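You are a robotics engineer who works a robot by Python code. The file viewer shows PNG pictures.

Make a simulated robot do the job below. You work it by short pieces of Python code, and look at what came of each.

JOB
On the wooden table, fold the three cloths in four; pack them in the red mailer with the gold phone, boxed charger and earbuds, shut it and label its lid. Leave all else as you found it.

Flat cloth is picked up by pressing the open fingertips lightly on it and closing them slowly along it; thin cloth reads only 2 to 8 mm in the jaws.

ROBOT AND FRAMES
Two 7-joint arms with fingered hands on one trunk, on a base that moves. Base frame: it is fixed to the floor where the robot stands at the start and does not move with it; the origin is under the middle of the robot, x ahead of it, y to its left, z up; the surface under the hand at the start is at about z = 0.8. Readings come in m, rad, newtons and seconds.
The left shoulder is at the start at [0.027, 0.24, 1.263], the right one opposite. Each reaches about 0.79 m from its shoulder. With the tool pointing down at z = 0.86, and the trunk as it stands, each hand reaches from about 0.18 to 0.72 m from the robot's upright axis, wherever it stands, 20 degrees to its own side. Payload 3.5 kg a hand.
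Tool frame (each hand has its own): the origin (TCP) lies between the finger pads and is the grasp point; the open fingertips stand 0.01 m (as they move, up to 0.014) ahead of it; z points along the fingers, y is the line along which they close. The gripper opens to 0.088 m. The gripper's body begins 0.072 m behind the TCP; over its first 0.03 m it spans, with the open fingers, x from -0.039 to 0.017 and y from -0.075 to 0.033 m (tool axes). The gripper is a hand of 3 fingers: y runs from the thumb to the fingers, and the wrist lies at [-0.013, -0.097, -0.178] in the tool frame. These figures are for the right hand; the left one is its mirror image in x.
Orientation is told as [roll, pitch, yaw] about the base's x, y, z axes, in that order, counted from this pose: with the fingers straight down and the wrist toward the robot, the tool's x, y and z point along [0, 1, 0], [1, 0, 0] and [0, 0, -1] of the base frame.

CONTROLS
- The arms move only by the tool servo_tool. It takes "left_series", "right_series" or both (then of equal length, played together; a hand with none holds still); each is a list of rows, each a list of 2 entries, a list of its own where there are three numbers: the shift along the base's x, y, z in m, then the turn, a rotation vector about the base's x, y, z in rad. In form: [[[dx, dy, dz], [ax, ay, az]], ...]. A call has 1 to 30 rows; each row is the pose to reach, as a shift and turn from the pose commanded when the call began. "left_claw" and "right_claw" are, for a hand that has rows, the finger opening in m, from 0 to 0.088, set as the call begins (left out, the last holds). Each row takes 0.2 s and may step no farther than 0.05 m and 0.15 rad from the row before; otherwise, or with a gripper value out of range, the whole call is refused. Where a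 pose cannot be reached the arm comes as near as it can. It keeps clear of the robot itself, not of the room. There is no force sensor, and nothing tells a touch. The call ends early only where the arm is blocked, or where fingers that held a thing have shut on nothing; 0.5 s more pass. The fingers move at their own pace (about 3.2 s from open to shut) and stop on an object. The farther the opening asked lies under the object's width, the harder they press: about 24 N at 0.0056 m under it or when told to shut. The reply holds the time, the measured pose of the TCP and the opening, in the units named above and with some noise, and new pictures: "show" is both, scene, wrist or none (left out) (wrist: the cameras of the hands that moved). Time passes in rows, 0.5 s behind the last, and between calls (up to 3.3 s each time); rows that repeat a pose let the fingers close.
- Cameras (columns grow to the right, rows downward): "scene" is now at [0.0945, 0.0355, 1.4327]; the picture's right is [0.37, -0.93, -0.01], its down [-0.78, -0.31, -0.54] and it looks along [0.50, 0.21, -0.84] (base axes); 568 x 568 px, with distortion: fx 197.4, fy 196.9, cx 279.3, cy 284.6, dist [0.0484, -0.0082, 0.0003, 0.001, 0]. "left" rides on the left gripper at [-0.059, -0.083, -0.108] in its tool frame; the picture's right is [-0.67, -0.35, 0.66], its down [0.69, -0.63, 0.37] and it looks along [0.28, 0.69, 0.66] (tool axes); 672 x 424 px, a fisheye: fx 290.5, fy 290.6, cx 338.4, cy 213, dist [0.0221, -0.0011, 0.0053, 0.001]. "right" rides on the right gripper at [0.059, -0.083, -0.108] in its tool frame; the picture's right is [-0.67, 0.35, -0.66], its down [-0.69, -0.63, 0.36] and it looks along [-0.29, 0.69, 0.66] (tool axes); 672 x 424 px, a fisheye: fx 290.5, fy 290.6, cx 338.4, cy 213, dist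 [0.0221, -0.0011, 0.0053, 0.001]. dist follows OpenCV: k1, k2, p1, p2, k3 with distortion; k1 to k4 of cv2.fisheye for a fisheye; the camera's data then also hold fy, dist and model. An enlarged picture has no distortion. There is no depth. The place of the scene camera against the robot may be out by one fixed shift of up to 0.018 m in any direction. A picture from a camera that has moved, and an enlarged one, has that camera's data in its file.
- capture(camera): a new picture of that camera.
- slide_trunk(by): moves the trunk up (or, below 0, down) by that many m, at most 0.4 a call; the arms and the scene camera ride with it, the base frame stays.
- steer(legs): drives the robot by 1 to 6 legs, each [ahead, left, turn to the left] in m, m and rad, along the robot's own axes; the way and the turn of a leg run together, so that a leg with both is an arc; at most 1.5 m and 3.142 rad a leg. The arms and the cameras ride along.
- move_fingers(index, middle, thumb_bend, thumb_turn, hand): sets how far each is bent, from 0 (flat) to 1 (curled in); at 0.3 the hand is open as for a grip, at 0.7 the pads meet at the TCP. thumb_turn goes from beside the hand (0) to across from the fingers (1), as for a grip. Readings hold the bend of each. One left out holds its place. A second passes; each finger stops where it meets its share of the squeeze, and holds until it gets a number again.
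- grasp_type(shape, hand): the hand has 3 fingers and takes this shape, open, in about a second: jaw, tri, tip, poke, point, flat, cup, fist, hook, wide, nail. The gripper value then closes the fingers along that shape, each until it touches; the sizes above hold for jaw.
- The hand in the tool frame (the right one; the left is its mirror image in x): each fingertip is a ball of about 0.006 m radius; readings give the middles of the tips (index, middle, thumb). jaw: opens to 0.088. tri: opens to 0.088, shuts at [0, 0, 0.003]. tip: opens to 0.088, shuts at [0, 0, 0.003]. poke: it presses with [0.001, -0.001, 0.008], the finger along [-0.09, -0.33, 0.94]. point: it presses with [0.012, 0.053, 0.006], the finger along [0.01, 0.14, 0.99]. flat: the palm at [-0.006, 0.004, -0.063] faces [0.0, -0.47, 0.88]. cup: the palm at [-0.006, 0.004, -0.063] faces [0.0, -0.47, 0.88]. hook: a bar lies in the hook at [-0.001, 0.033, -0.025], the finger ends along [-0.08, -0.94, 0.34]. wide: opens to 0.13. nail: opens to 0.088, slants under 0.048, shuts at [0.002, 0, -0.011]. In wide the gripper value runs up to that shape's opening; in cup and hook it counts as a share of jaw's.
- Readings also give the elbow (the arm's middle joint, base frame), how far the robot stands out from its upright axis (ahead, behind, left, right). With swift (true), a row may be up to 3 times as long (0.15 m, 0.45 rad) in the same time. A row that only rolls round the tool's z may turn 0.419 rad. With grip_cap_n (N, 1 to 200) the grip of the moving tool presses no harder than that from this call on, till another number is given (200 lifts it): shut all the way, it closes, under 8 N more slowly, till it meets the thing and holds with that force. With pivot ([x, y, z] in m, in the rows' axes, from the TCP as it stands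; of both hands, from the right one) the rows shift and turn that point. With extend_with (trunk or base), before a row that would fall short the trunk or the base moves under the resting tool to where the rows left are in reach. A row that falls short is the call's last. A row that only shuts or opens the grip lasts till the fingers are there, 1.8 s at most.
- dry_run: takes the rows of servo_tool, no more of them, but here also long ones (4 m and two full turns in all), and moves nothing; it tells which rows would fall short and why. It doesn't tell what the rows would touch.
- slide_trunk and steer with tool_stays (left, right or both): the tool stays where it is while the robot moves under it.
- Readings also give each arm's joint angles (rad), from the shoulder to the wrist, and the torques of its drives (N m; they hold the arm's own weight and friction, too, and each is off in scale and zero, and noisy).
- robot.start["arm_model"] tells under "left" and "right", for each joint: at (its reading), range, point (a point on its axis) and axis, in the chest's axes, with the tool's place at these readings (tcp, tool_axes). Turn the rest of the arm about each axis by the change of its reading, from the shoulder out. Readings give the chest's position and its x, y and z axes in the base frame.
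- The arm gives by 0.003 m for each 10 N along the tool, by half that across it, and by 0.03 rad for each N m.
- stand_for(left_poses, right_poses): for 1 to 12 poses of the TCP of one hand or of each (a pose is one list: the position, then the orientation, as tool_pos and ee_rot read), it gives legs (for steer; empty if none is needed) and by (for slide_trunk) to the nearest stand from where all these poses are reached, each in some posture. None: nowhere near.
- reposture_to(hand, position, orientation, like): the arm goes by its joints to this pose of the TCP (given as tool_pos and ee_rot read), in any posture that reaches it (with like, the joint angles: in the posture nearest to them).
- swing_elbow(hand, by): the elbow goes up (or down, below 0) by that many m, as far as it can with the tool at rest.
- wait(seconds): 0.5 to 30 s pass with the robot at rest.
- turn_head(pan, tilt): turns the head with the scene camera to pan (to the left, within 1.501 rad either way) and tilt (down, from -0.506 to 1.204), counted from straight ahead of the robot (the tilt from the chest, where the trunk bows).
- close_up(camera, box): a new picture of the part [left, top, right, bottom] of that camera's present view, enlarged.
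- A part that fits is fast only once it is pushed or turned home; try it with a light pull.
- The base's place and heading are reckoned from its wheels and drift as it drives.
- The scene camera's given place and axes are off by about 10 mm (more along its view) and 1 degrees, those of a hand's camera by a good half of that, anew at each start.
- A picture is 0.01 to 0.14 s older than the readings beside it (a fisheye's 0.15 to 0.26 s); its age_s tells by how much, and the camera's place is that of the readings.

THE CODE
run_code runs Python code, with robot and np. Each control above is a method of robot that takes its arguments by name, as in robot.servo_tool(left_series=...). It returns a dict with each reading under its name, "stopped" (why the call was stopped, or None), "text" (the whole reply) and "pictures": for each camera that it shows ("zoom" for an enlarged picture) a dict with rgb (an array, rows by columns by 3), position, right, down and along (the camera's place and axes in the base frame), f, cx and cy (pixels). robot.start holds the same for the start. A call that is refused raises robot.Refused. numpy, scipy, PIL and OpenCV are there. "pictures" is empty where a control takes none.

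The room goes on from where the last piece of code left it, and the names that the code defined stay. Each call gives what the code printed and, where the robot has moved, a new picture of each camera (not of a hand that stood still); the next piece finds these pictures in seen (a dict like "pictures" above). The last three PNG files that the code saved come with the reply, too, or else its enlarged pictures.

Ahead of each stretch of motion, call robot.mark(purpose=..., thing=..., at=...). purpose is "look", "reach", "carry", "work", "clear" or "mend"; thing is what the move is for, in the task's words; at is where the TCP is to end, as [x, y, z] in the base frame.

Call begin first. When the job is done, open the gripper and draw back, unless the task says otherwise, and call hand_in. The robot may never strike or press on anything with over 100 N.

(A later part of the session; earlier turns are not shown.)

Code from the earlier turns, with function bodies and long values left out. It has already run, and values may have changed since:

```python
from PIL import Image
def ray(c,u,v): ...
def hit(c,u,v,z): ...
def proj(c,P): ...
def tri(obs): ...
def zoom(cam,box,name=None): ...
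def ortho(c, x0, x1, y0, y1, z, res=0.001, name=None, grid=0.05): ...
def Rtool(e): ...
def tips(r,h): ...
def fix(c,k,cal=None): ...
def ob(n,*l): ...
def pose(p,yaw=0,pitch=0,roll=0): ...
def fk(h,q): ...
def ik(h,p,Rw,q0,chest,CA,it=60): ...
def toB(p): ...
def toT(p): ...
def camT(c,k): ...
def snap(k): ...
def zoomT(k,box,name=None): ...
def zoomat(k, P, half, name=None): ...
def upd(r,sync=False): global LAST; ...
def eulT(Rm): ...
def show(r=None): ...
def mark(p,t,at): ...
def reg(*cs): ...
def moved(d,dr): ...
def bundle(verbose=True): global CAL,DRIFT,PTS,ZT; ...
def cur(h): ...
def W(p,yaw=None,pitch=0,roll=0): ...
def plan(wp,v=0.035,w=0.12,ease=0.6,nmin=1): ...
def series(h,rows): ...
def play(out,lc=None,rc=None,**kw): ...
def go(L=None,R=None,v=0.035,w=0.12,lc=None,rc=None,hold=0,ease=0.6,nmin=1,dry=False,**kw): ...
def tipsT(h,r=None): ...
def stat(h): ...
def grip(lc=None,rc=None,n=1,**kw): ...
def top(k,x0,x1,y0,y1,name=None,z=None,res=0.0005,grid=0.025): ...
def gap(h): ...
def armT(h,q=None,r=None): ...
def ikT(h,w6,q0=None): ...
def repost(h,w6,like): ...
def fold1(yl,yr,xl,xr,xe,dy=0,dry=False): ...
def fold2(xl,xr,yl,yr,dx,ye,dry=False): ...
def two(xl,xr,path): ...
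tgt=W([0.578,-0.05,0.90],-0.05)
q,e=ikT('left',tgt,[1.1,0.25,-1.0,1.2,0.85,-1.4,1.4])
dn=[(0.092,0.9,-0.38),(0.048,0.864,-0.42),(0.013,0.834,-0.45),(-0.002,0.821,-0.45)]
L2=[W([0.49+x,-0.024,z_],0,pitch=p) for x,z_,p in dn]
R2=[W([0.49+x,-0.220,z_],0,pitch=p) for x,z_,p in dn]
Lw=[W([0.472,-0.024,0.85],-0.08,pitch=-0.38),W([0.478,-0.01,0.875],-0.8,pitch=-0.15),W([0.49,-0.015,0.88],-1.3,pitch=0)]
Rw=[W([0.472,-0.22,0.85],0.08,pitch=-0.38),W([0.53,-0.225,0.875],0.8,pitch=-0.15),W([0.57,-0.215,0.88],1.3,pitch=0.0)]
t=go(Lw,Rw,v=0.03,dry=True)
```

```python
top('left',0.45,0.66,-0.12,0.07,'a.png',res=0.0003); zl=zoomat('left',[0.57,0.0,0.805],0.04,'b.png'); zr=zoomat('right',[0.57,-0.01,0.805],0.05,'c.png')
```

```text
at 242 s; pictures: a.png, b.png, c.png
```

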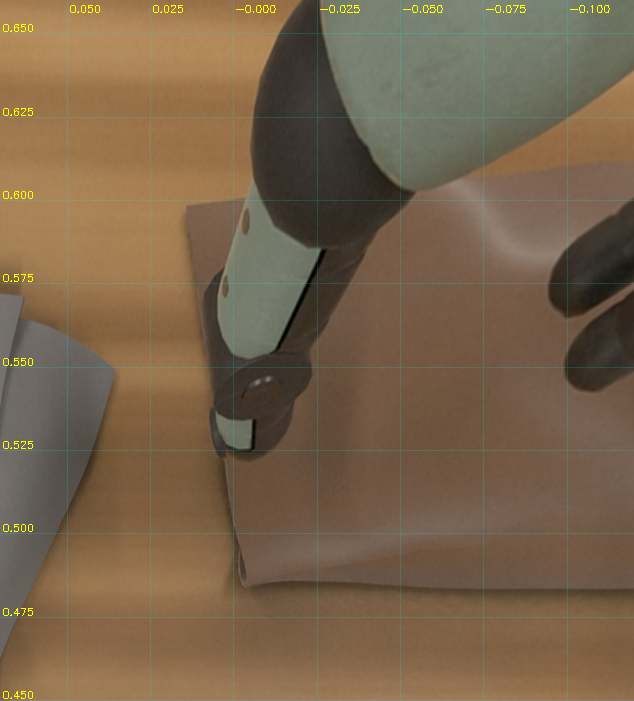

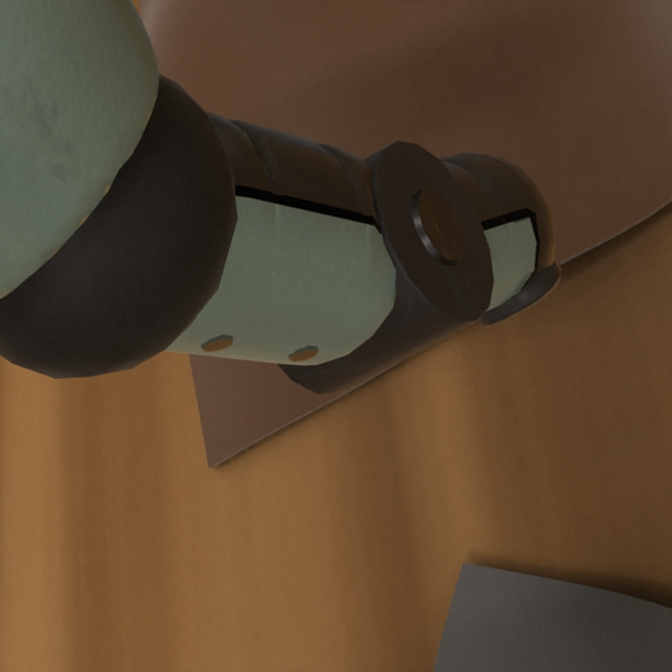

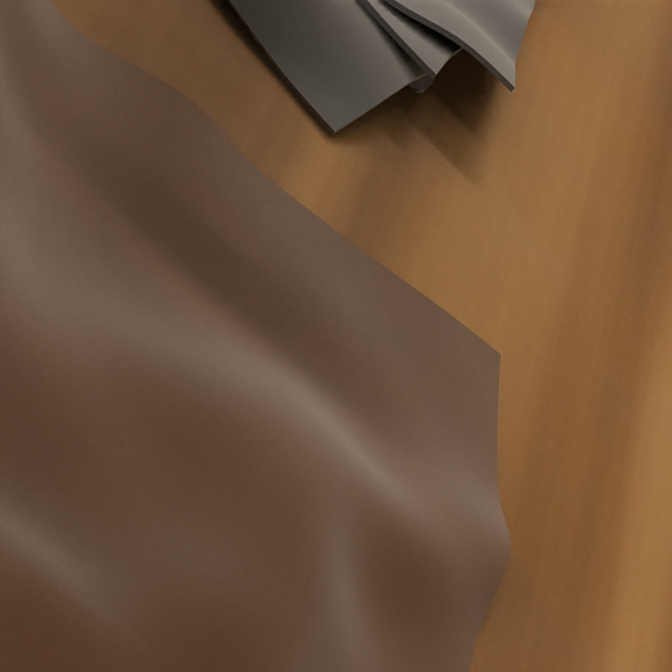

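```python
mark('mend','brown cloth',[0.565,0.0,0.807])
Lw=[W([0.545,-0.005,0.87],-0.4),W([0.565,0.0,0.832],0.12,pitch=0.018),W([0.565,0.0,0.807],0.12,pitch=0.018)]
Rw=[W([0.58,-0.215,0.87],0.5),W([0.586,-0.215,0.832],0.05,pitch=0.014),W([0.586,-0.215,0.807],0.05,pitch=0.014)]
t=go(Lw,Rw,v=[0.025,0.02,0.01],dry=True)
if 'every row' in t:
    go(Lw,Rw,v=[0.025,0.02,0.01],lc=0.035,rc=0.035); stat('left'); stat('right'); show()
    zl=zoom('left',[280,190,420,350],'a.png'); zr=zoom('right',[270,170,410,330],'b.png')
```

```text
20 rows: every row is in reach
left fingertips at the last pose, as now bent (base frame): [[0.67, -0.26, 0.802], [0.668, -0.246, 0.803], [0.606, -0.269, 0.806]]
right fingertips at the last pose, as now bent (base frame): [[0.711, -0.464, 0.804], [0.713, -0.478, 0.804], [0.648, -0.479, 0.804]]
z cmd 0.8070 meas 0.8110 w 0.037 tips [[-0.0046, 0.0243, 0.0035], [0.0088, 0.0247, 0.0032], [0.0004, -0.0244, 0.0024]] tau [10.19, 2.74, 2.44, 0.01, 0.48, -0.02, -0.21] eul [-0.002  0.012  0.12 ]
z cmd 0.8070 meas 0.8115 w 0.0364 tips [[0.0053, 0.0235, 0.003], [-0.0082, 0.0231, 0.0039], [-0.0005, -0.0251, 0.0019]] tau [5.6, 4.09, 2.33, 0.5, 0.33, -0.15, -0.25] eul [0.003 0.005 0.05 ]
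t 246.0 stopped None chest [-0.0002  0.0083  1.1725]
left T [ 0.5649 -0.0001  0.811 ] cmd [0.565 0.    0.807] eul [-0.002  0.012  0.12 ] w 0.037 elbow [0.348 0.245 1.086] 
   q [1.361, 0.342, -1.484, 1.243, 1.073, -1.391, 1.972] tau [10.19, 2.74, 2.44, 0.01, 0.48, -0.02, -0.21]
right T [ 0.5861 -0.2149  0.8115] cmd [ 0.586 -0.215  0.807] eul [0.003 0.005 0.05 ] w 0.0364 elbow [ 0.26  -0.4    1.035] 
   q [0.883, 0.812, -0.909, 1.475, 0.956, -1.155, 1.152] tau [5.6, 4.09, 2.33, 0.5, 0.33, -0.15, -0.25]
at 246 s; pictures: scene, right, left, a.png, b.png
```

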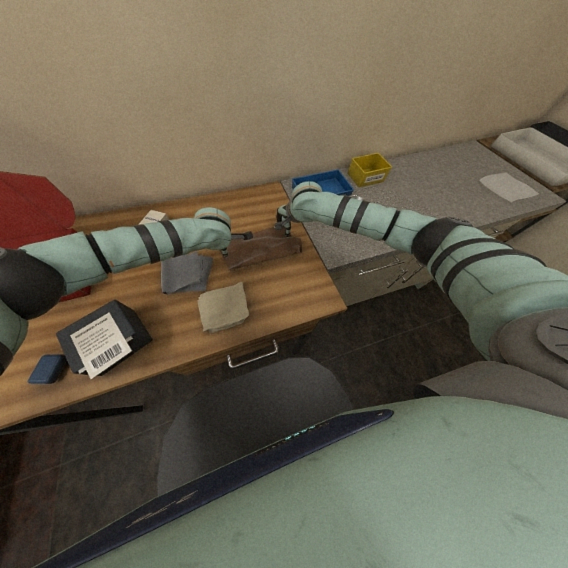

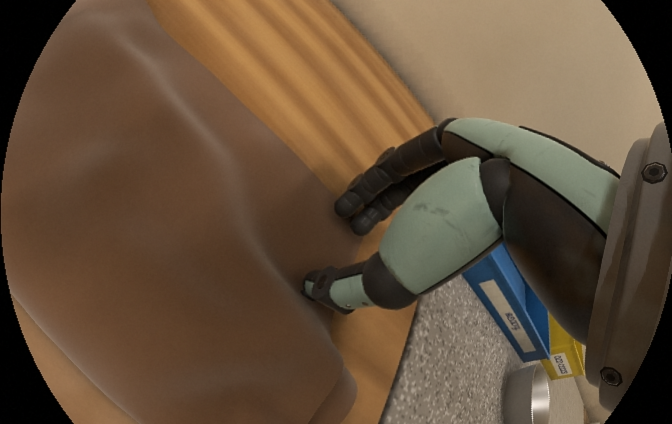

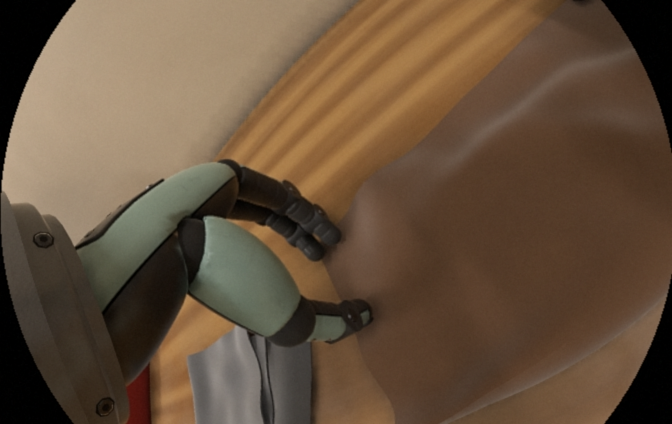

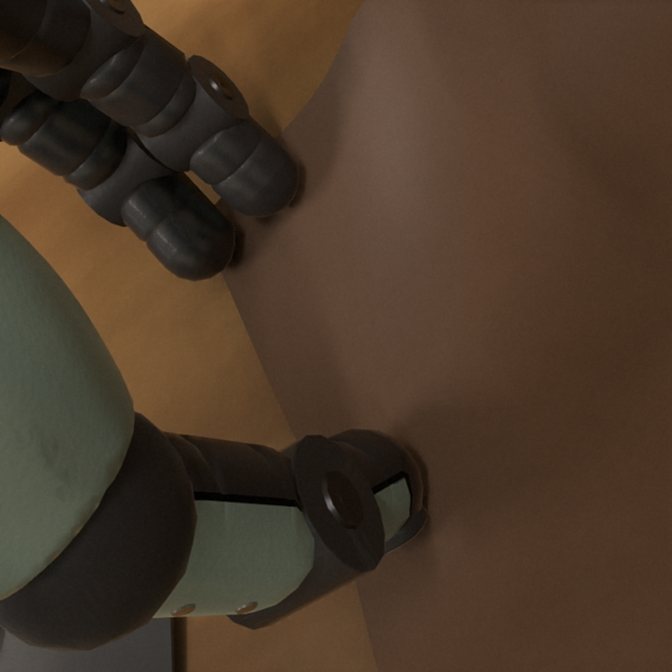

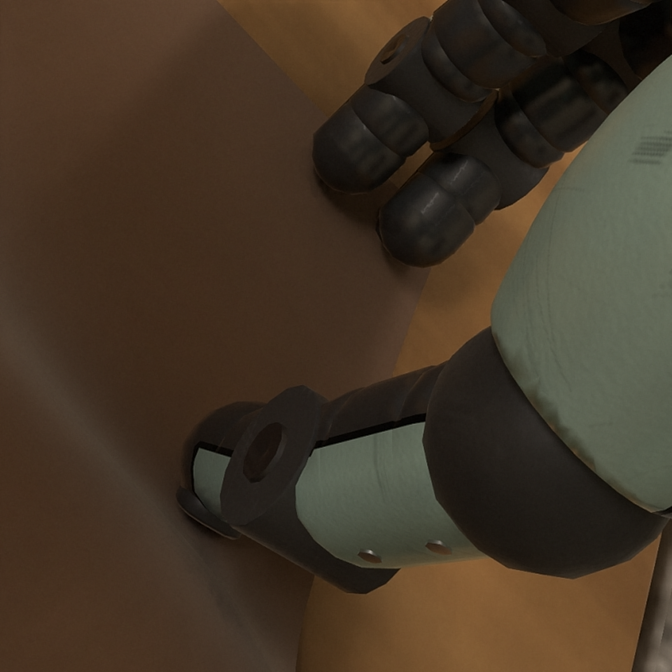

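```python
grip(lc=0.0,rc=0.0,n=2,grip_cap_n=12); print(gap('left'),gap('right'))
go([W([0.558,-0.002,0.85],0.08)],[W([0.574,-0.217,0.85],0.05)],v=0.014); print(gap('left'),gap('right'))
zl=zoomat('right',[0.55,0.0,0.84],0.05,'a.png'); zr=zoomat('left',[0.57,-0.215,0.84],0.05,'b.png'); z=zoomat('scene',[0.53,-0.11,0.82],0.14,'c.png')
```

```text
0.0118 0.0105
0.0115 0.0105
at 250 s; pictures: scene, right, left, a.png, b.png, c.png
```

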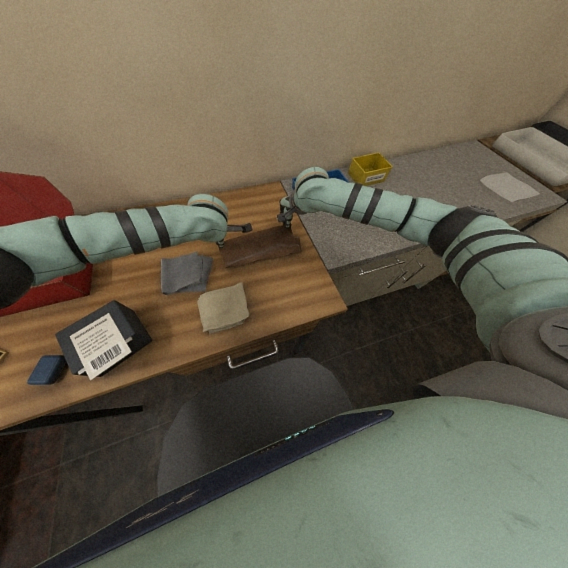

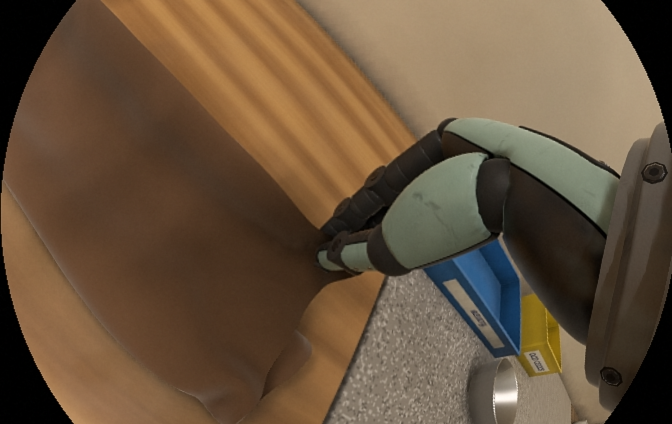

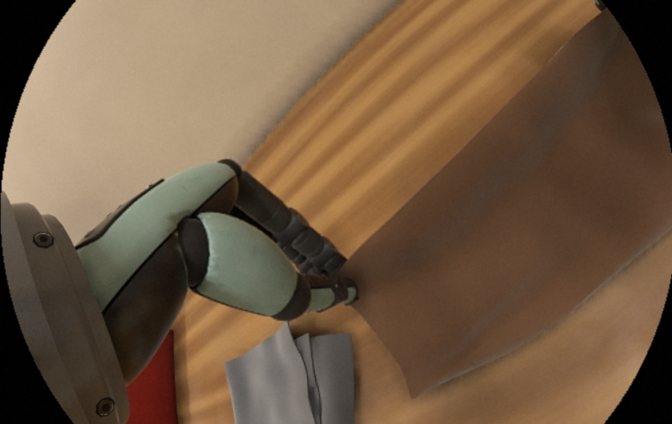

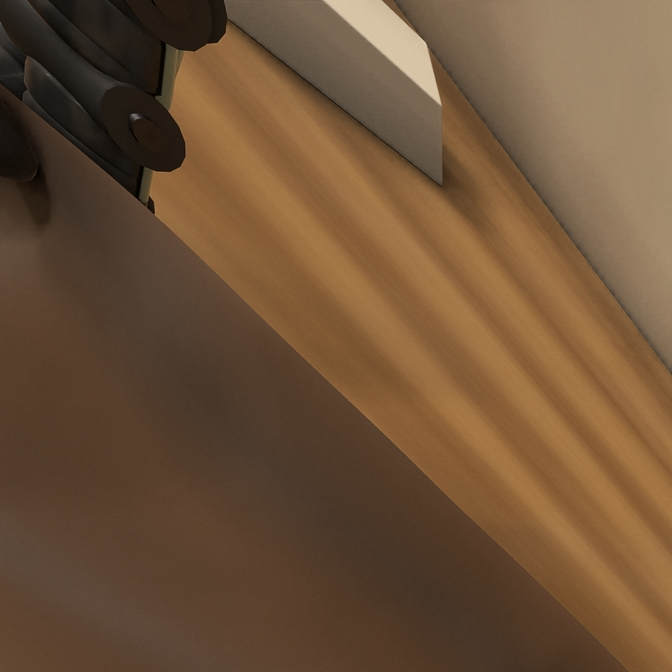

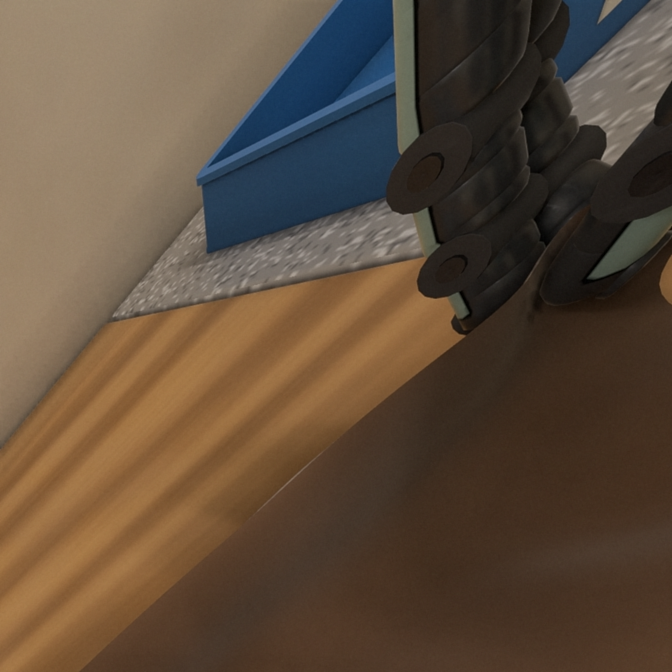

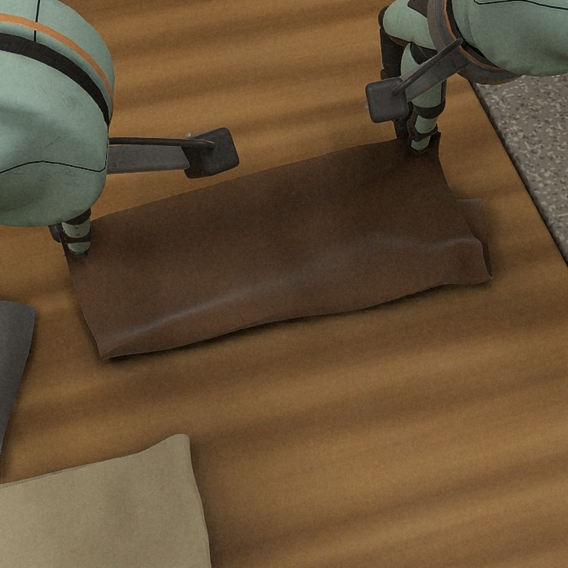

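```python
mark('mend','brown cloth',[0.39,-0.053,1.05])
up=[(0.52,0.95,0.3,0.05),(0.46,1.04,0.8,0.12),(0.385,1.05,1,0.2)]
Lw=[W([x,-0.002-0.051*g,z_],0.05*(1-g),pitch=p) for x,z_,g,p in up]; Rw=[W([x+0.008*(1-g),-0.217-0.052*g,z_],0.05*(1-g),pitch=p) for x,z_,g,p in up]
dn=[(0.39,1.01,0.2),(0.44,0.965,0.15),(0.50,0.915,0.1),(0.555,0.868,0.05),(0.588,0.835,0.02),(0.597,0.825,0.0)]
L2=[W([x,-0.053,z_],0,pitch=p) for x,z_,p in dn]; R2=[W([x,-0.269,z_],0,pitch=p) for x,z_,p in dn]
t=go(Lw+L2,Rw+R2,v=0.028,dry=True)
if 'every row' in t:
    go(Lw,Rw,v=0.028,hold=1); show(); print(gap('left'),gap('right')); z=zoomat('scene',[0.38,-0.16,0.92],0.15,'b.png')
```

```text
26 rows: every row is in reach
left fingertips at the last pose, as now bent (base frame): [[0.678, -0.313, 0.822], [0.676, -0.302, 0.821], [0.665, -0.31, 0.822]]
right fingertips at the last pose, as now bent (base frame): [[0.699, -0.521, 0.822], [0.698, -0.535, 0.821], [0.689, -0.527, 0.822]]
t 253.2 stopped None chest [0.0017 0.0075 1.1725]
left T [ 0.3854 -0.0535  1.0499] cmd [ 0.385 -0.053  1.05 ] eul [0.005 0.202 0.005] w 0.0 elbow [0.353 0.245 1.272] 
   q [1.911, 0.518, -1.349, 1.902, 1.99, -1.892, 2.412] tau [11.85, 4.91, 5.13, -1.44, -0.13, -0.2, -0.05]
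right T [ 0.3853 -0.2696  1.0498] cmd [ 0.385 -0.269  1.05 ] eul [-0.004  0.206  0.003] w 0.0 elbow [ 0.152 -0.51   1.227] 
   q [1.075, 1.62, -0.705, 2.344, 1.937, -1.663, 1.557] tau [5.21, 6.53, 5.29, -0.94, -0.13, 0.14, -0.13]
0.0116 0.0087
at 253 s; pictures: scene, right, left, b.png
```

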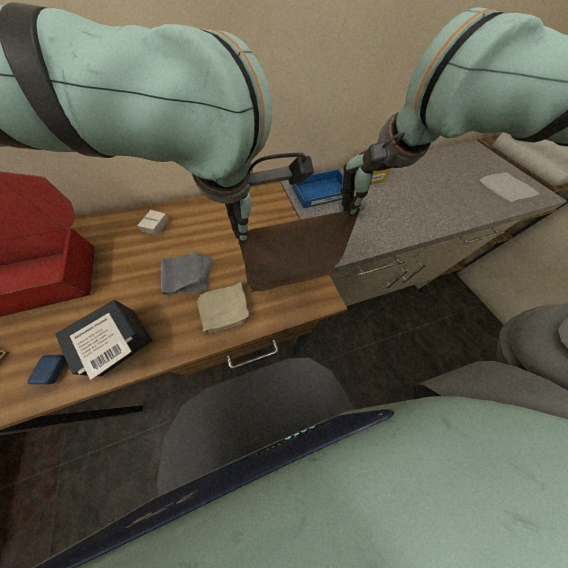

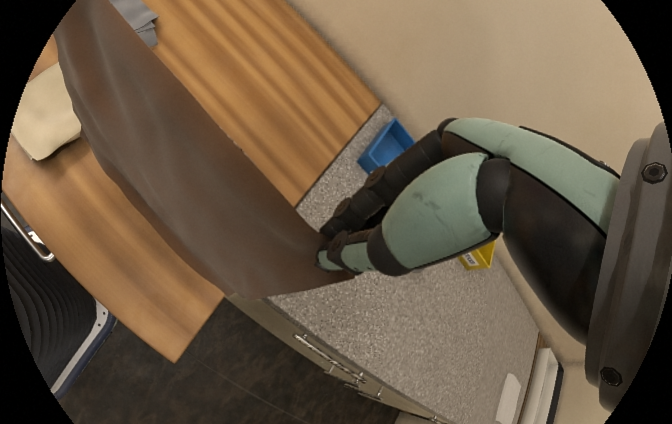

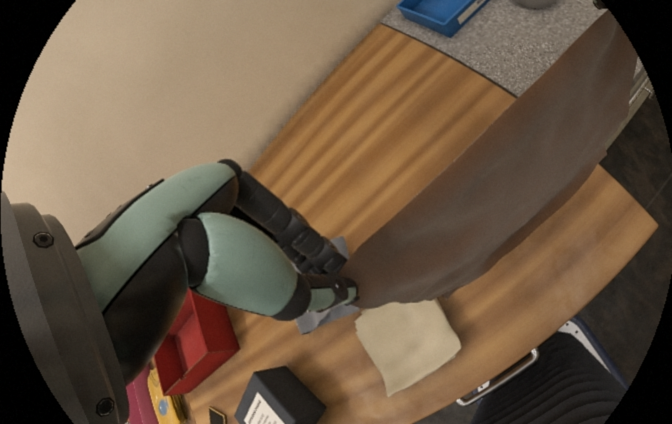

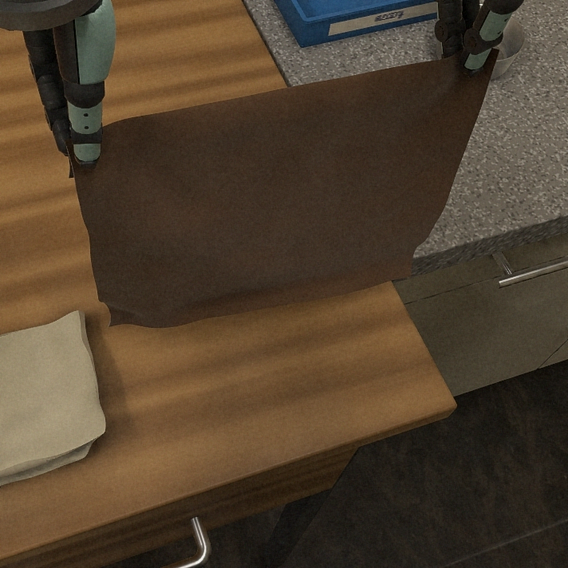

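```python
z=zoomat('scene',[0.38,-0.16,0.92],0.15,'a.png'); zl=zoomat('left',[0.38,-0.07,0.85],0.06,'b.png'); zr=zoomat('right',[0.38,-0.26,0.85],0.06,'c.png')
```

```text
at 257 s; pictures: a.png, b.png, c.png
```

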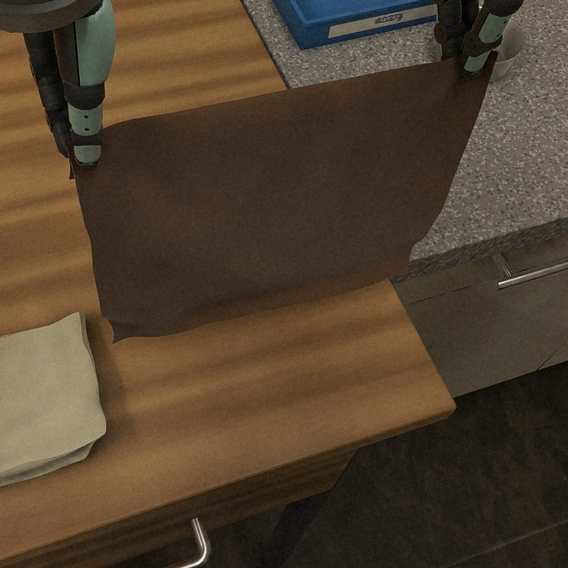

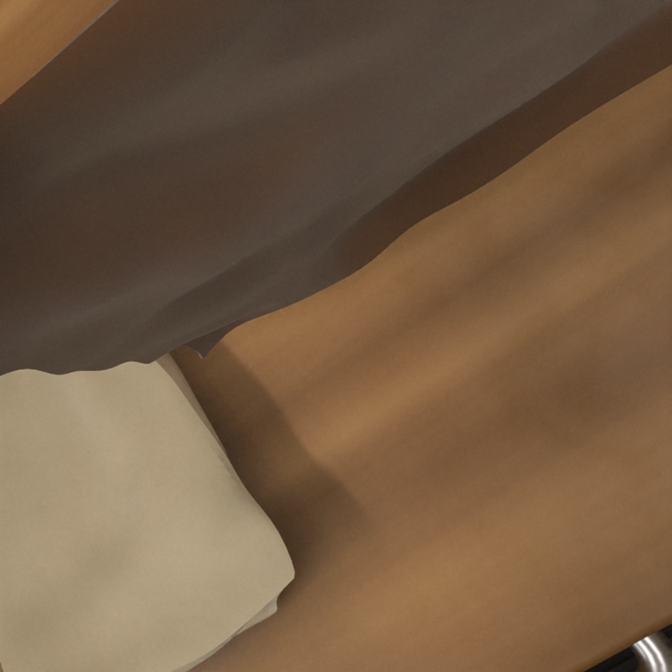

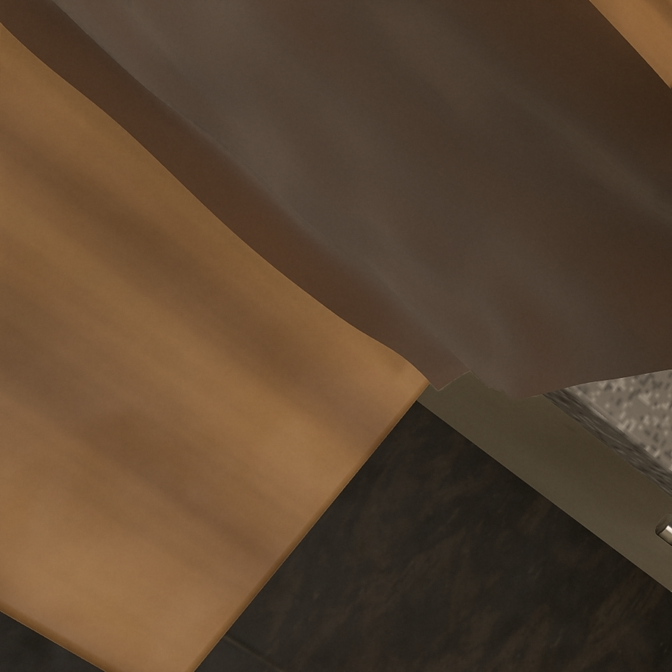

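```python
mark('mend','brown cloth',[0.597,-0.053,0.825])
L2=[W([x,-0.05,z_],0,pitch=p) for x,z_,p in dn]; R2=[W([x,-0.265,z_],0,pitch=p) for x,z_,p in dn]
go(L2,R2,v=0.022); show(); print(gap('left'),gap('right'))
top('scene',0.32,0.66,-0.32,0.02,'a.png'); zl=zoom('left',[280,190,420,350],'b.png'); zr=zoom('right',[270,170,410,330],'c.png')
```

```text
t 261.1 stopped None chest [0.0024 0.0075 1.1722]
left T [ 0.5968 -0.05    0.8253] cmd [ 0.597 -0.05   0.825] eul [ 0.     0.002 -0.002] w 0.0 elbow [0.344 0.192 1.093] 
   q [1.426, 0.178, -1.459, 0.96, 1.098, -1.23, 1.702] tau [13.84, 3.76, 3.63, 0.58, -0.28, -0.02, -0.06]
right T [ 0.5971 -0.2653  0.8253] cmd [ 0.597 -0.265  0.825] eul [-0.     0.002  0.   ] w 0.0 elbow [ 0.252 -0.421  1.051] 
   q [0.885, 0.902, -0.885, 1.454, 1.021, -1.119, 1.098] tau [8.57, 7.64, 5.81, 1.39, -0.21, 0.2, -0.09]
0.012 0.0087
at 261 s; pictures: scene, right, left, a.png, b.png, c.png
```

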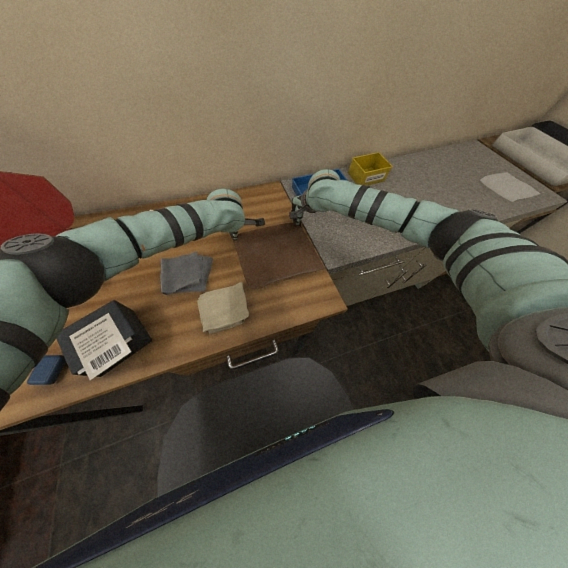

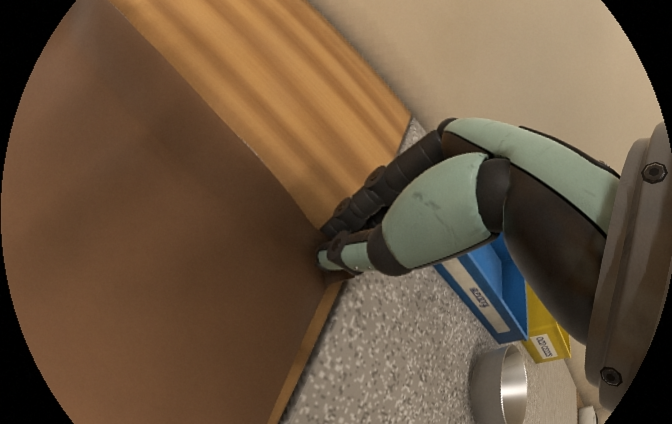

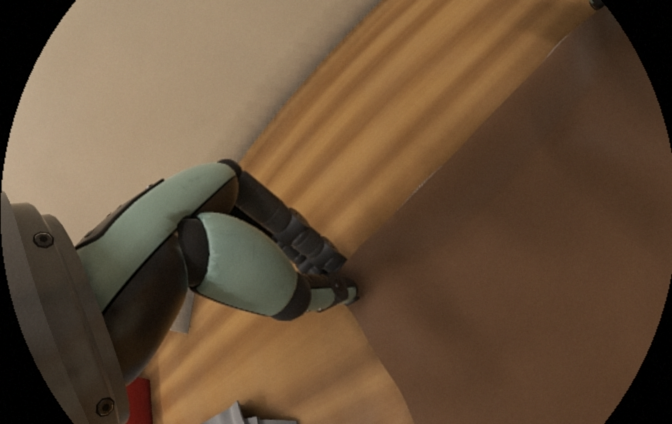

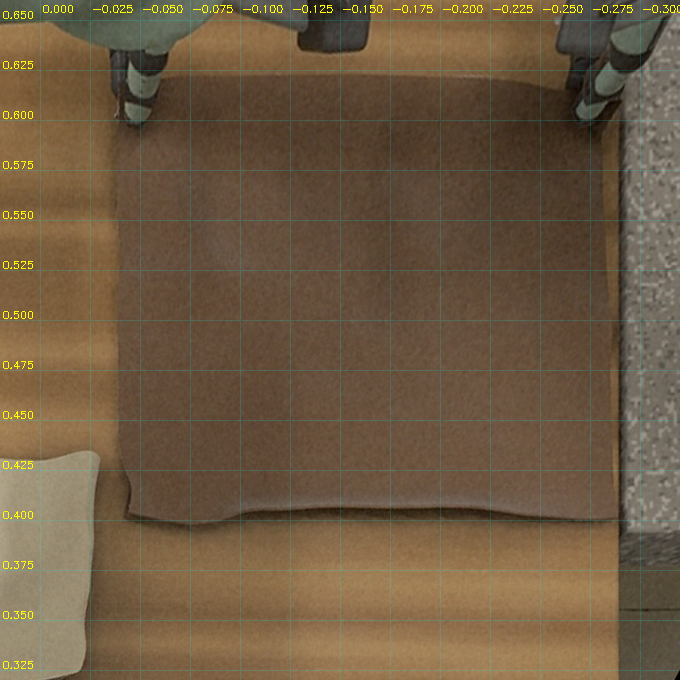

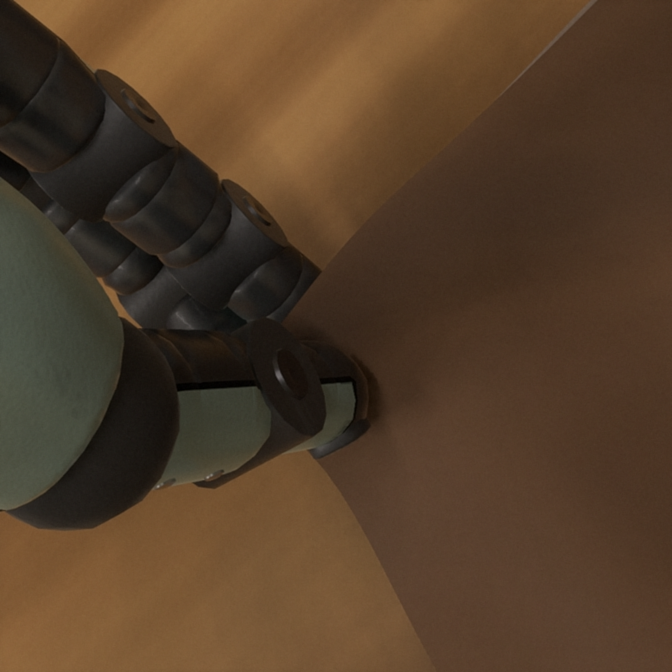

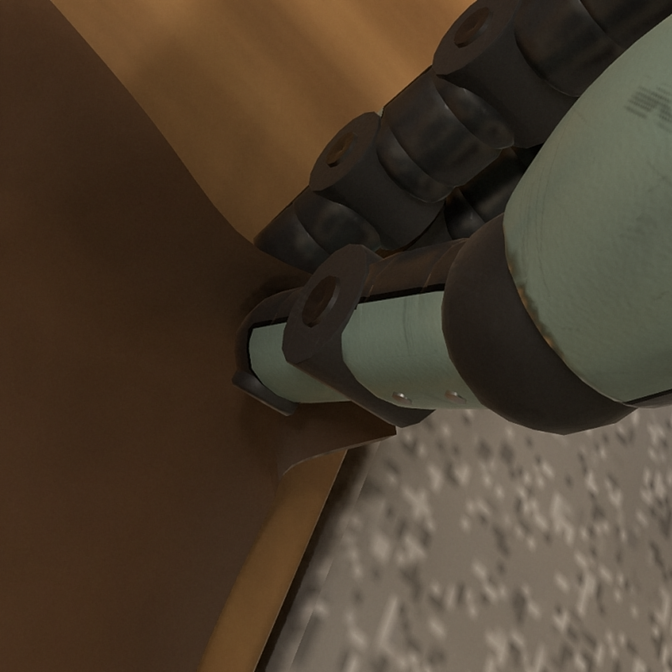

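```python
show()
top('scene',0.25,0.85,-0.35,0.3,'a.png')
```

```text
t 261.1 stopped None chest [0.0024 0.0075 1.1722]
left T [ 0.5968 -0.05    0.8253] cmd [ 0.597 -0.05   0.825] eul [ 0.     0.002 -0.002] w 0.0 elbow [0.344 0.192 1.093] 
   q [1.426, 0.178, -1.459, 0.96, 1.098, -1.23, 1.702] tau [13.84, 3.76, 3.63, 0.58, -0.28, -0.02, -0.06]
right T [ 0.5971 -0.2653  0.8253] cmd [ 0.597 -0.265  0.825] eul [-0.     0.002  0.   ] w 0.0 elbow [ 0.252 -0.421  1.051] 
   q [0.885, 0.902, -0.885, 1.454, 1.021, -1.119, 1.098] tau [8.57, 7.64, 5.81, 1.39, -0.21, 0.2, -0.09]
at 261 s; pictures: a.png
```

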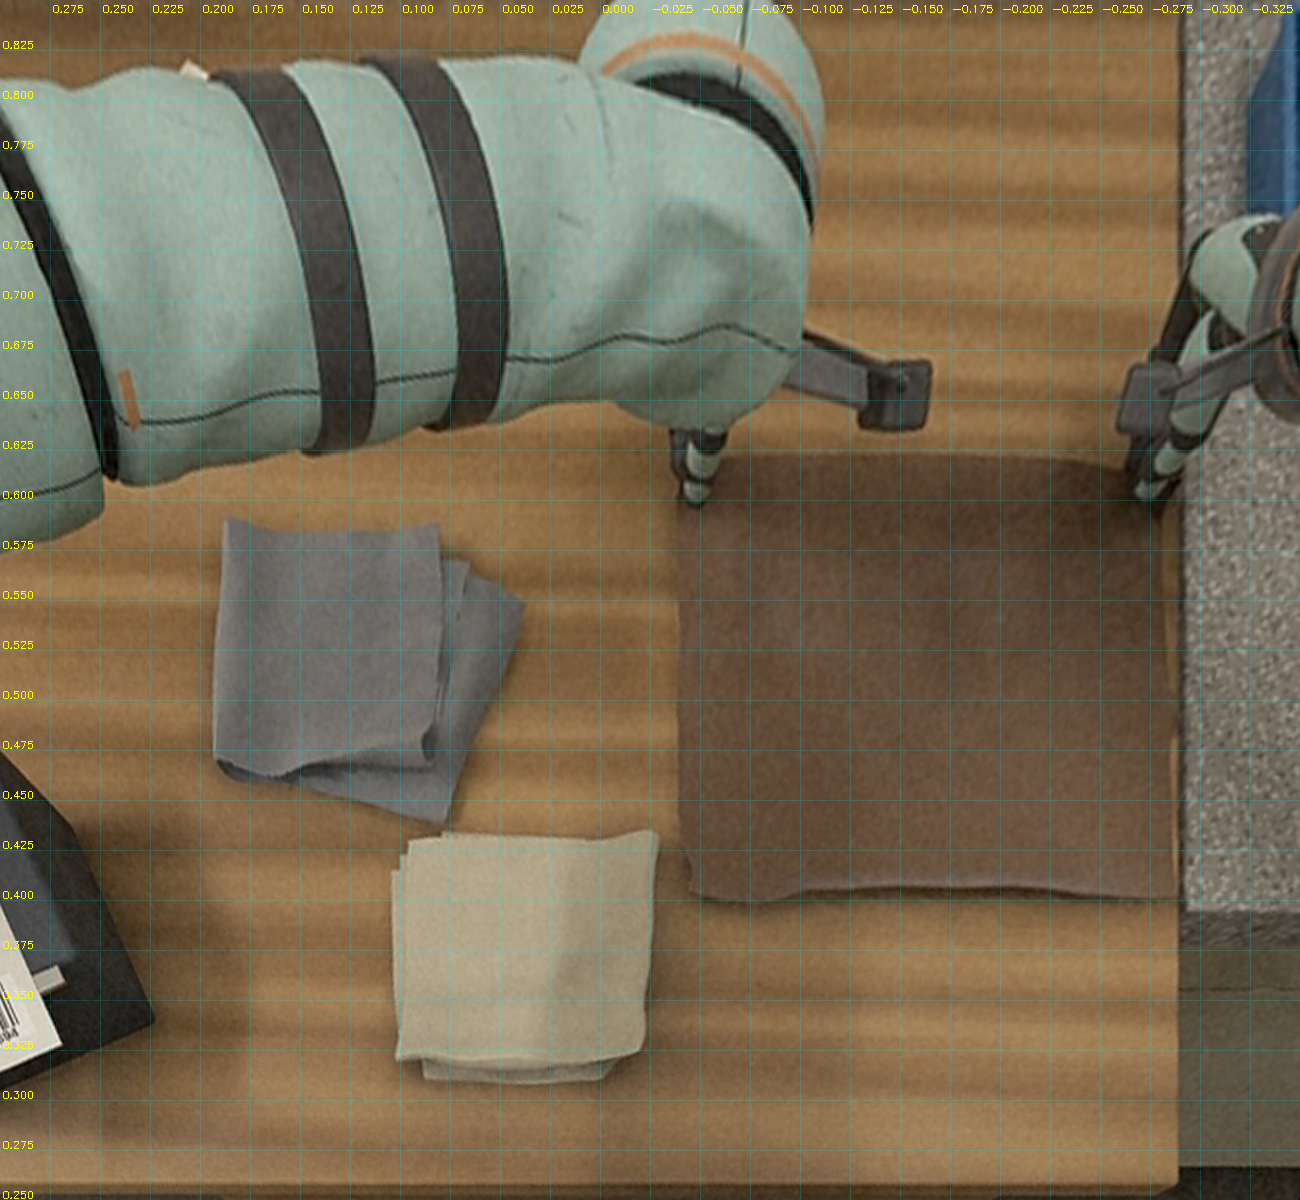

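```python
Image.fromarray(snap('left')['rgb']).save('a.png');Image.fromarray(snap('right')['rgb']).save('b.png');Image.fromarray(snap('scene')['rgb']).save('c.png')
print(gap('left'),gap('right'))
```

```text
0.012 0.0087
at 261 s; pictures: a.png, b.png, c.png
```

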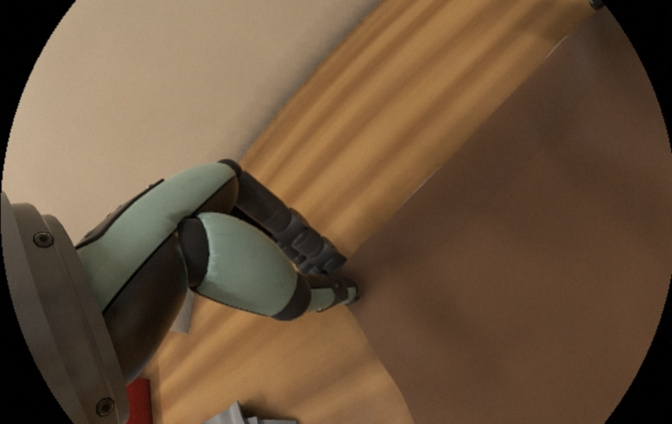

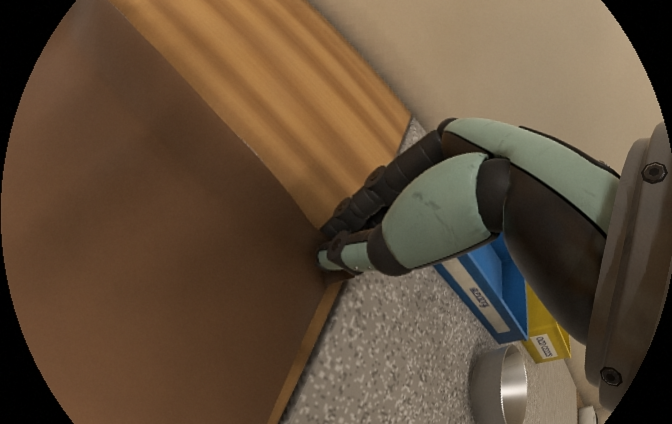

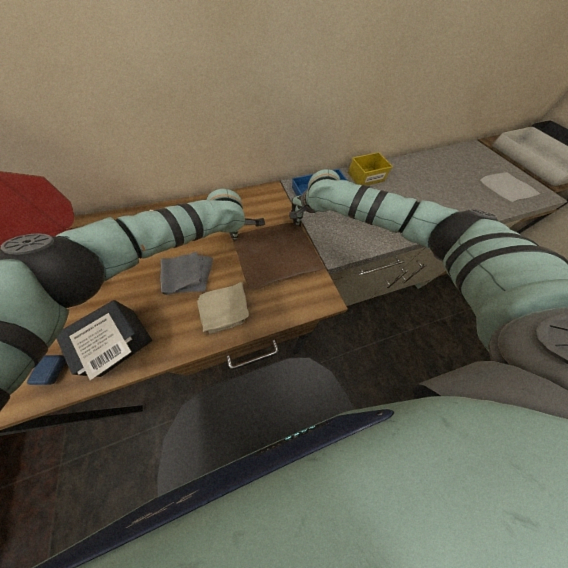

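```python
mark('clear','brown cloth',[0.53,-0.065,0.85])
Lw=[W([0.602,-0.05,0.8115],0,pitch=0.02)];Rw=[W([0.602,-0.265,0.8115],0,pitch=0.02)]
go(Lw,Rw,v=0.012)
grip(lc=0.036,rc=0.036,n=2)
go([W([0.603,-0.05,0.83],0,pitch=0.02),W([0.57,-0.058,0.85],0,pitch=0.018),W([0.535,-0.065,0.85],0,pitch=0.018)],[W([0.603,-0.265,0.83],0,pitch=0.02),W([0.57,-0.262,0.85],0,pitch=0.014),W([0.535,-0.26,0.85],0,pitch=0.014)],v=0.02)
top('scene',0.3,0.75,-0.35,0.1,'a.png')
top('left',0.35,0.7,-0.33,0.02,'b.png');top('right',0.35,0.7,-0.33,0.02,'c.png')
```

```text
at 265 s; pictures: scene, right, left, a.png, b.png, c.png
```

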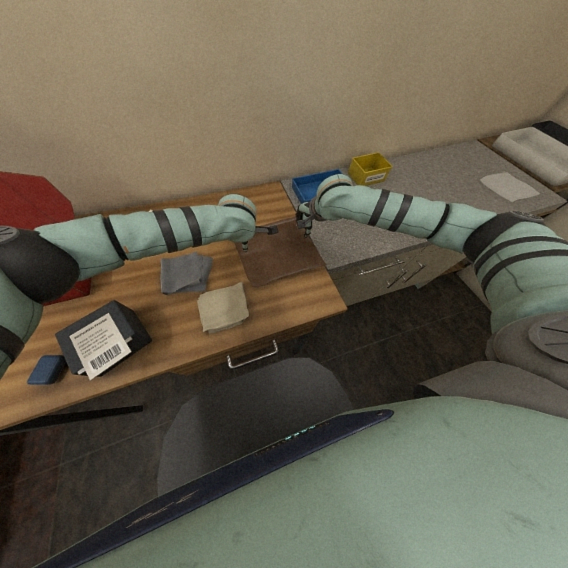

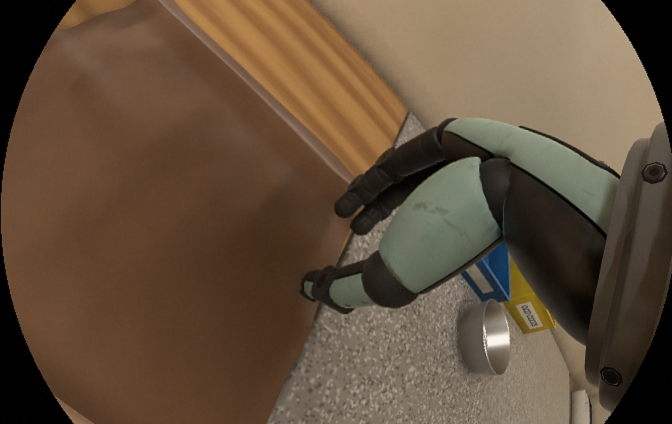

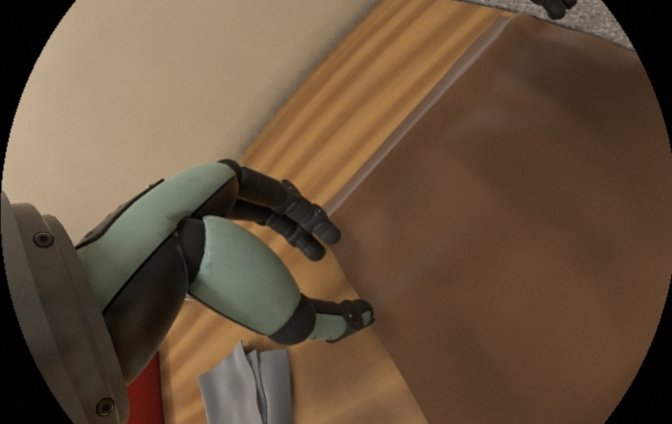

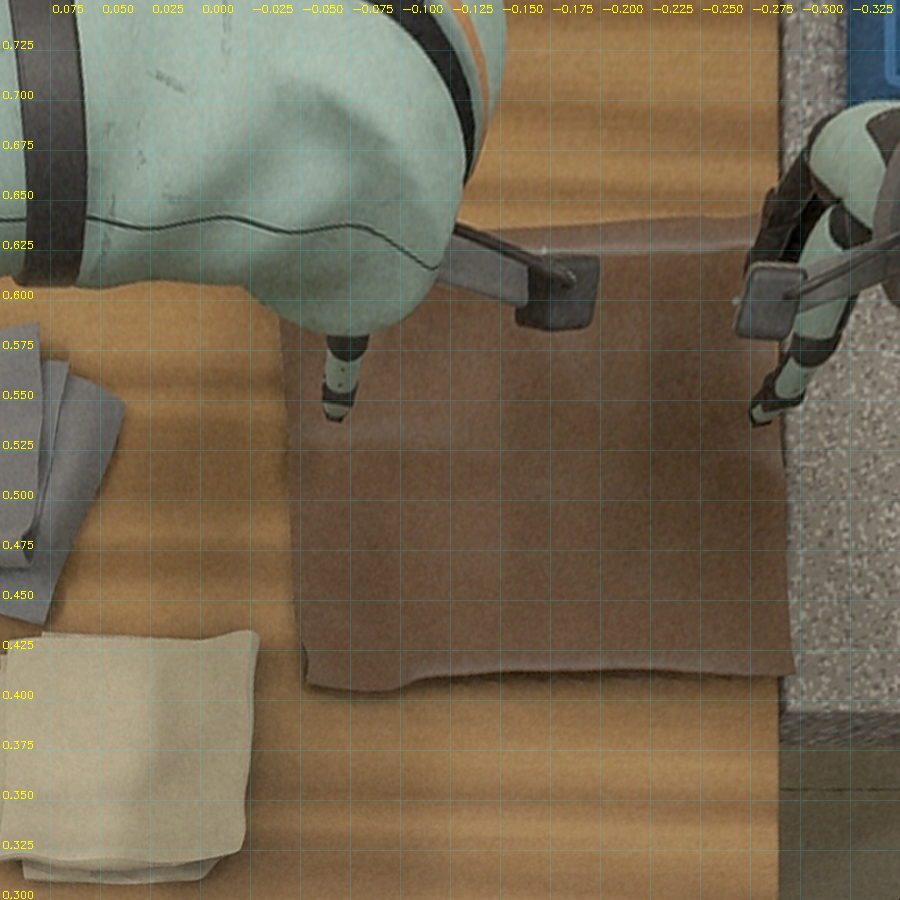

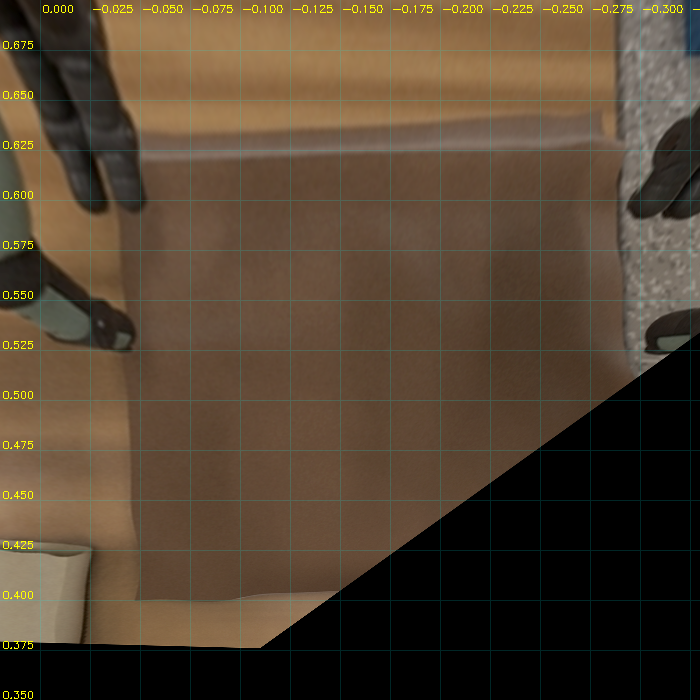

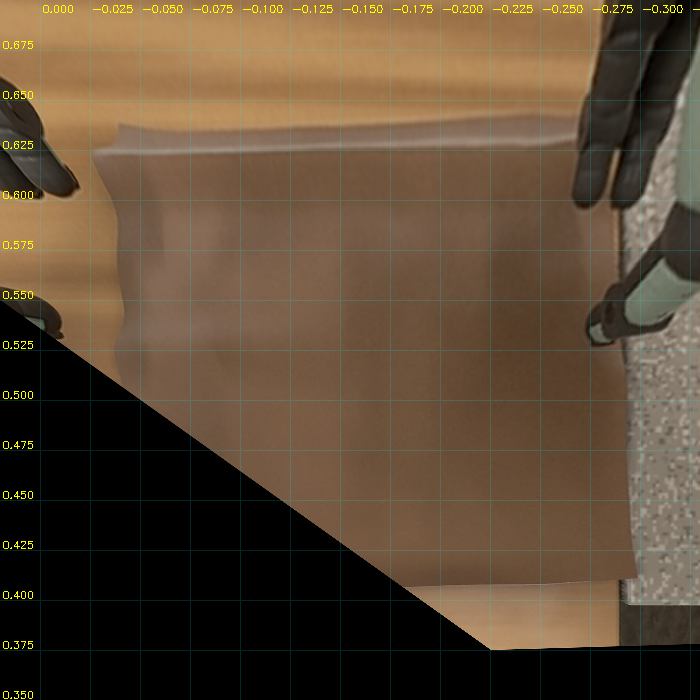

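```python
yl,yr=-0.069,-0.269
for P in (0.45,0.35,0.25):
    Lw=[W([0.5215,yl,0.807],0.04,pitch=0.018),W([0.515,yl,0.87],0.03),W([0.45,yl+0.008,0.93],0,pitch=P*0.4),W([0.41,yl+0.01,0.938],0,pitch=P*0.7),W([0.433,yl+0.01,0.898],0,pitch=P*0.85),W([0.475,yl+0.01,0.862],0,pitch=P),W([0.525,yl+0.01,0.823],0,pitch=P)]
    Rw=[list(x) for x in Lw]
    for x in Rw: x[1]+=yr-yl
    go(Lw,Rw,v=0.03,dry=True)
print([ (j['range']) for j in robot.start['arm_model']['left']['joints']] if 'joints' in robot.start['arm_model']['left'] else robot.start['arm_model']['left'])
```

```text
16 rows: every row is in reach
left fingertips at the last pose, as now bent (base frame): [[0.625, -0.327, 0.81], [0.624, -0.313, 0.81], [0.581, -0.327, 0.832]]
right fingertips at the last pose, as now bent (base frame): [[0.644, -0.517, 0.81], [0.645, -0.531, 0.81], [0.601, -0.526, 0.832]]
16 rows: every row is in reach
left fingertips at the last pose, as now bent (base frame): [[0.626, -0.327, 0.812], [0.625, -0.313, 0.812], [0.58, -0.327, 0.83]]
right fingertips at the last pose, as now bent (base frame): [[0.645, -0.517, 0.812], [0.646, -0.53, 0.812], [0.6, -0.526, 0.83]]
16 rows: every row is in reach
left fingertips at the last pose, as now bent (base frame): [[0.627, -0.327, 0.814], [0.626, -0.313, 0.814], [0.58, -0.327, 0.827]]
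right fingertips at the last pose, as now bent (base frame): [[0.646, -0.516, 0.814], [0.647, -0.53, 0.814], [0.599, -0.526, 0.827]]
{'at': [0.28152, 0.62238, 0.08151, 2.17049, 1.28718, -2.11255, 1.06867], 'range': [[-1.15192, 2.96706], [-0.40143, 2.56563], [-2.56563, 2.56563], [0.03491, 2.51327], [-2.86234, 2.86234], [-2.86234, 2.86234], [-3.00197, 3.00197]], 'point': [[0.038, 0.1716, 0.0013], [0.0435, 0.2388, 0.0022], [0.0674, 0.2905, -0.0679], [0.1506, 0.4108, -0.2224], [0.2305, 0.3935, -0.1722], [0.3539, 0.3281, -0.0369], [0.3887, 0.3282, -0.0795]], 'axis': [[0.0005, -0.955, -0.2966], [0.9602, -0.0823, 0.2668], [-0.2646, -0.5729, 0.7758], [0.1668, -0.8195, -0.5482], [-0.6347, 0.3362, -0.6958], [-0.9043, -0.4162, -0.0951], [-0.6337, -0.0015, 0.7736]], 'slides': [False, False, False, False, False, False, False], 'tcp': [0.4579, 0.3158, -0.2107], 'tool_axes': [[0.0004, 1.0, 0.0023], [0.9992, -0.0005, 0.0406], [0.0406, 0.0023, -0.9992]]}
at 265 s; pictures: scene
```

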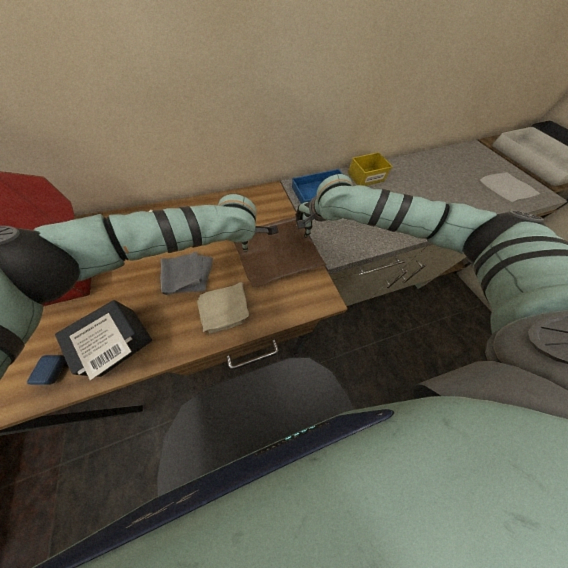

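```python
mark('reach','brown cloth',[0.522,-0.069,0.807])
go([W([0.523,-0.068,0.828],0.04,pitch=0.018),W([0.522,-0.068,0.807],0.04,pitch=0.018)],[W([0.531,-0.269,0.828],0.04,pitch=0.014),W([0.531,-0.269,0.807],0.04,pitch=0.014)],v=[0.02,0.009],lc=0.046,rc=0.046,hold=1)
grip(lc=0,rc=0,n=2,grip_cap_n=12)
print(gap('left'),gap('right'))
```

```text
0.0126 0.0112
at 270 s; pictures: scene, right, left
```

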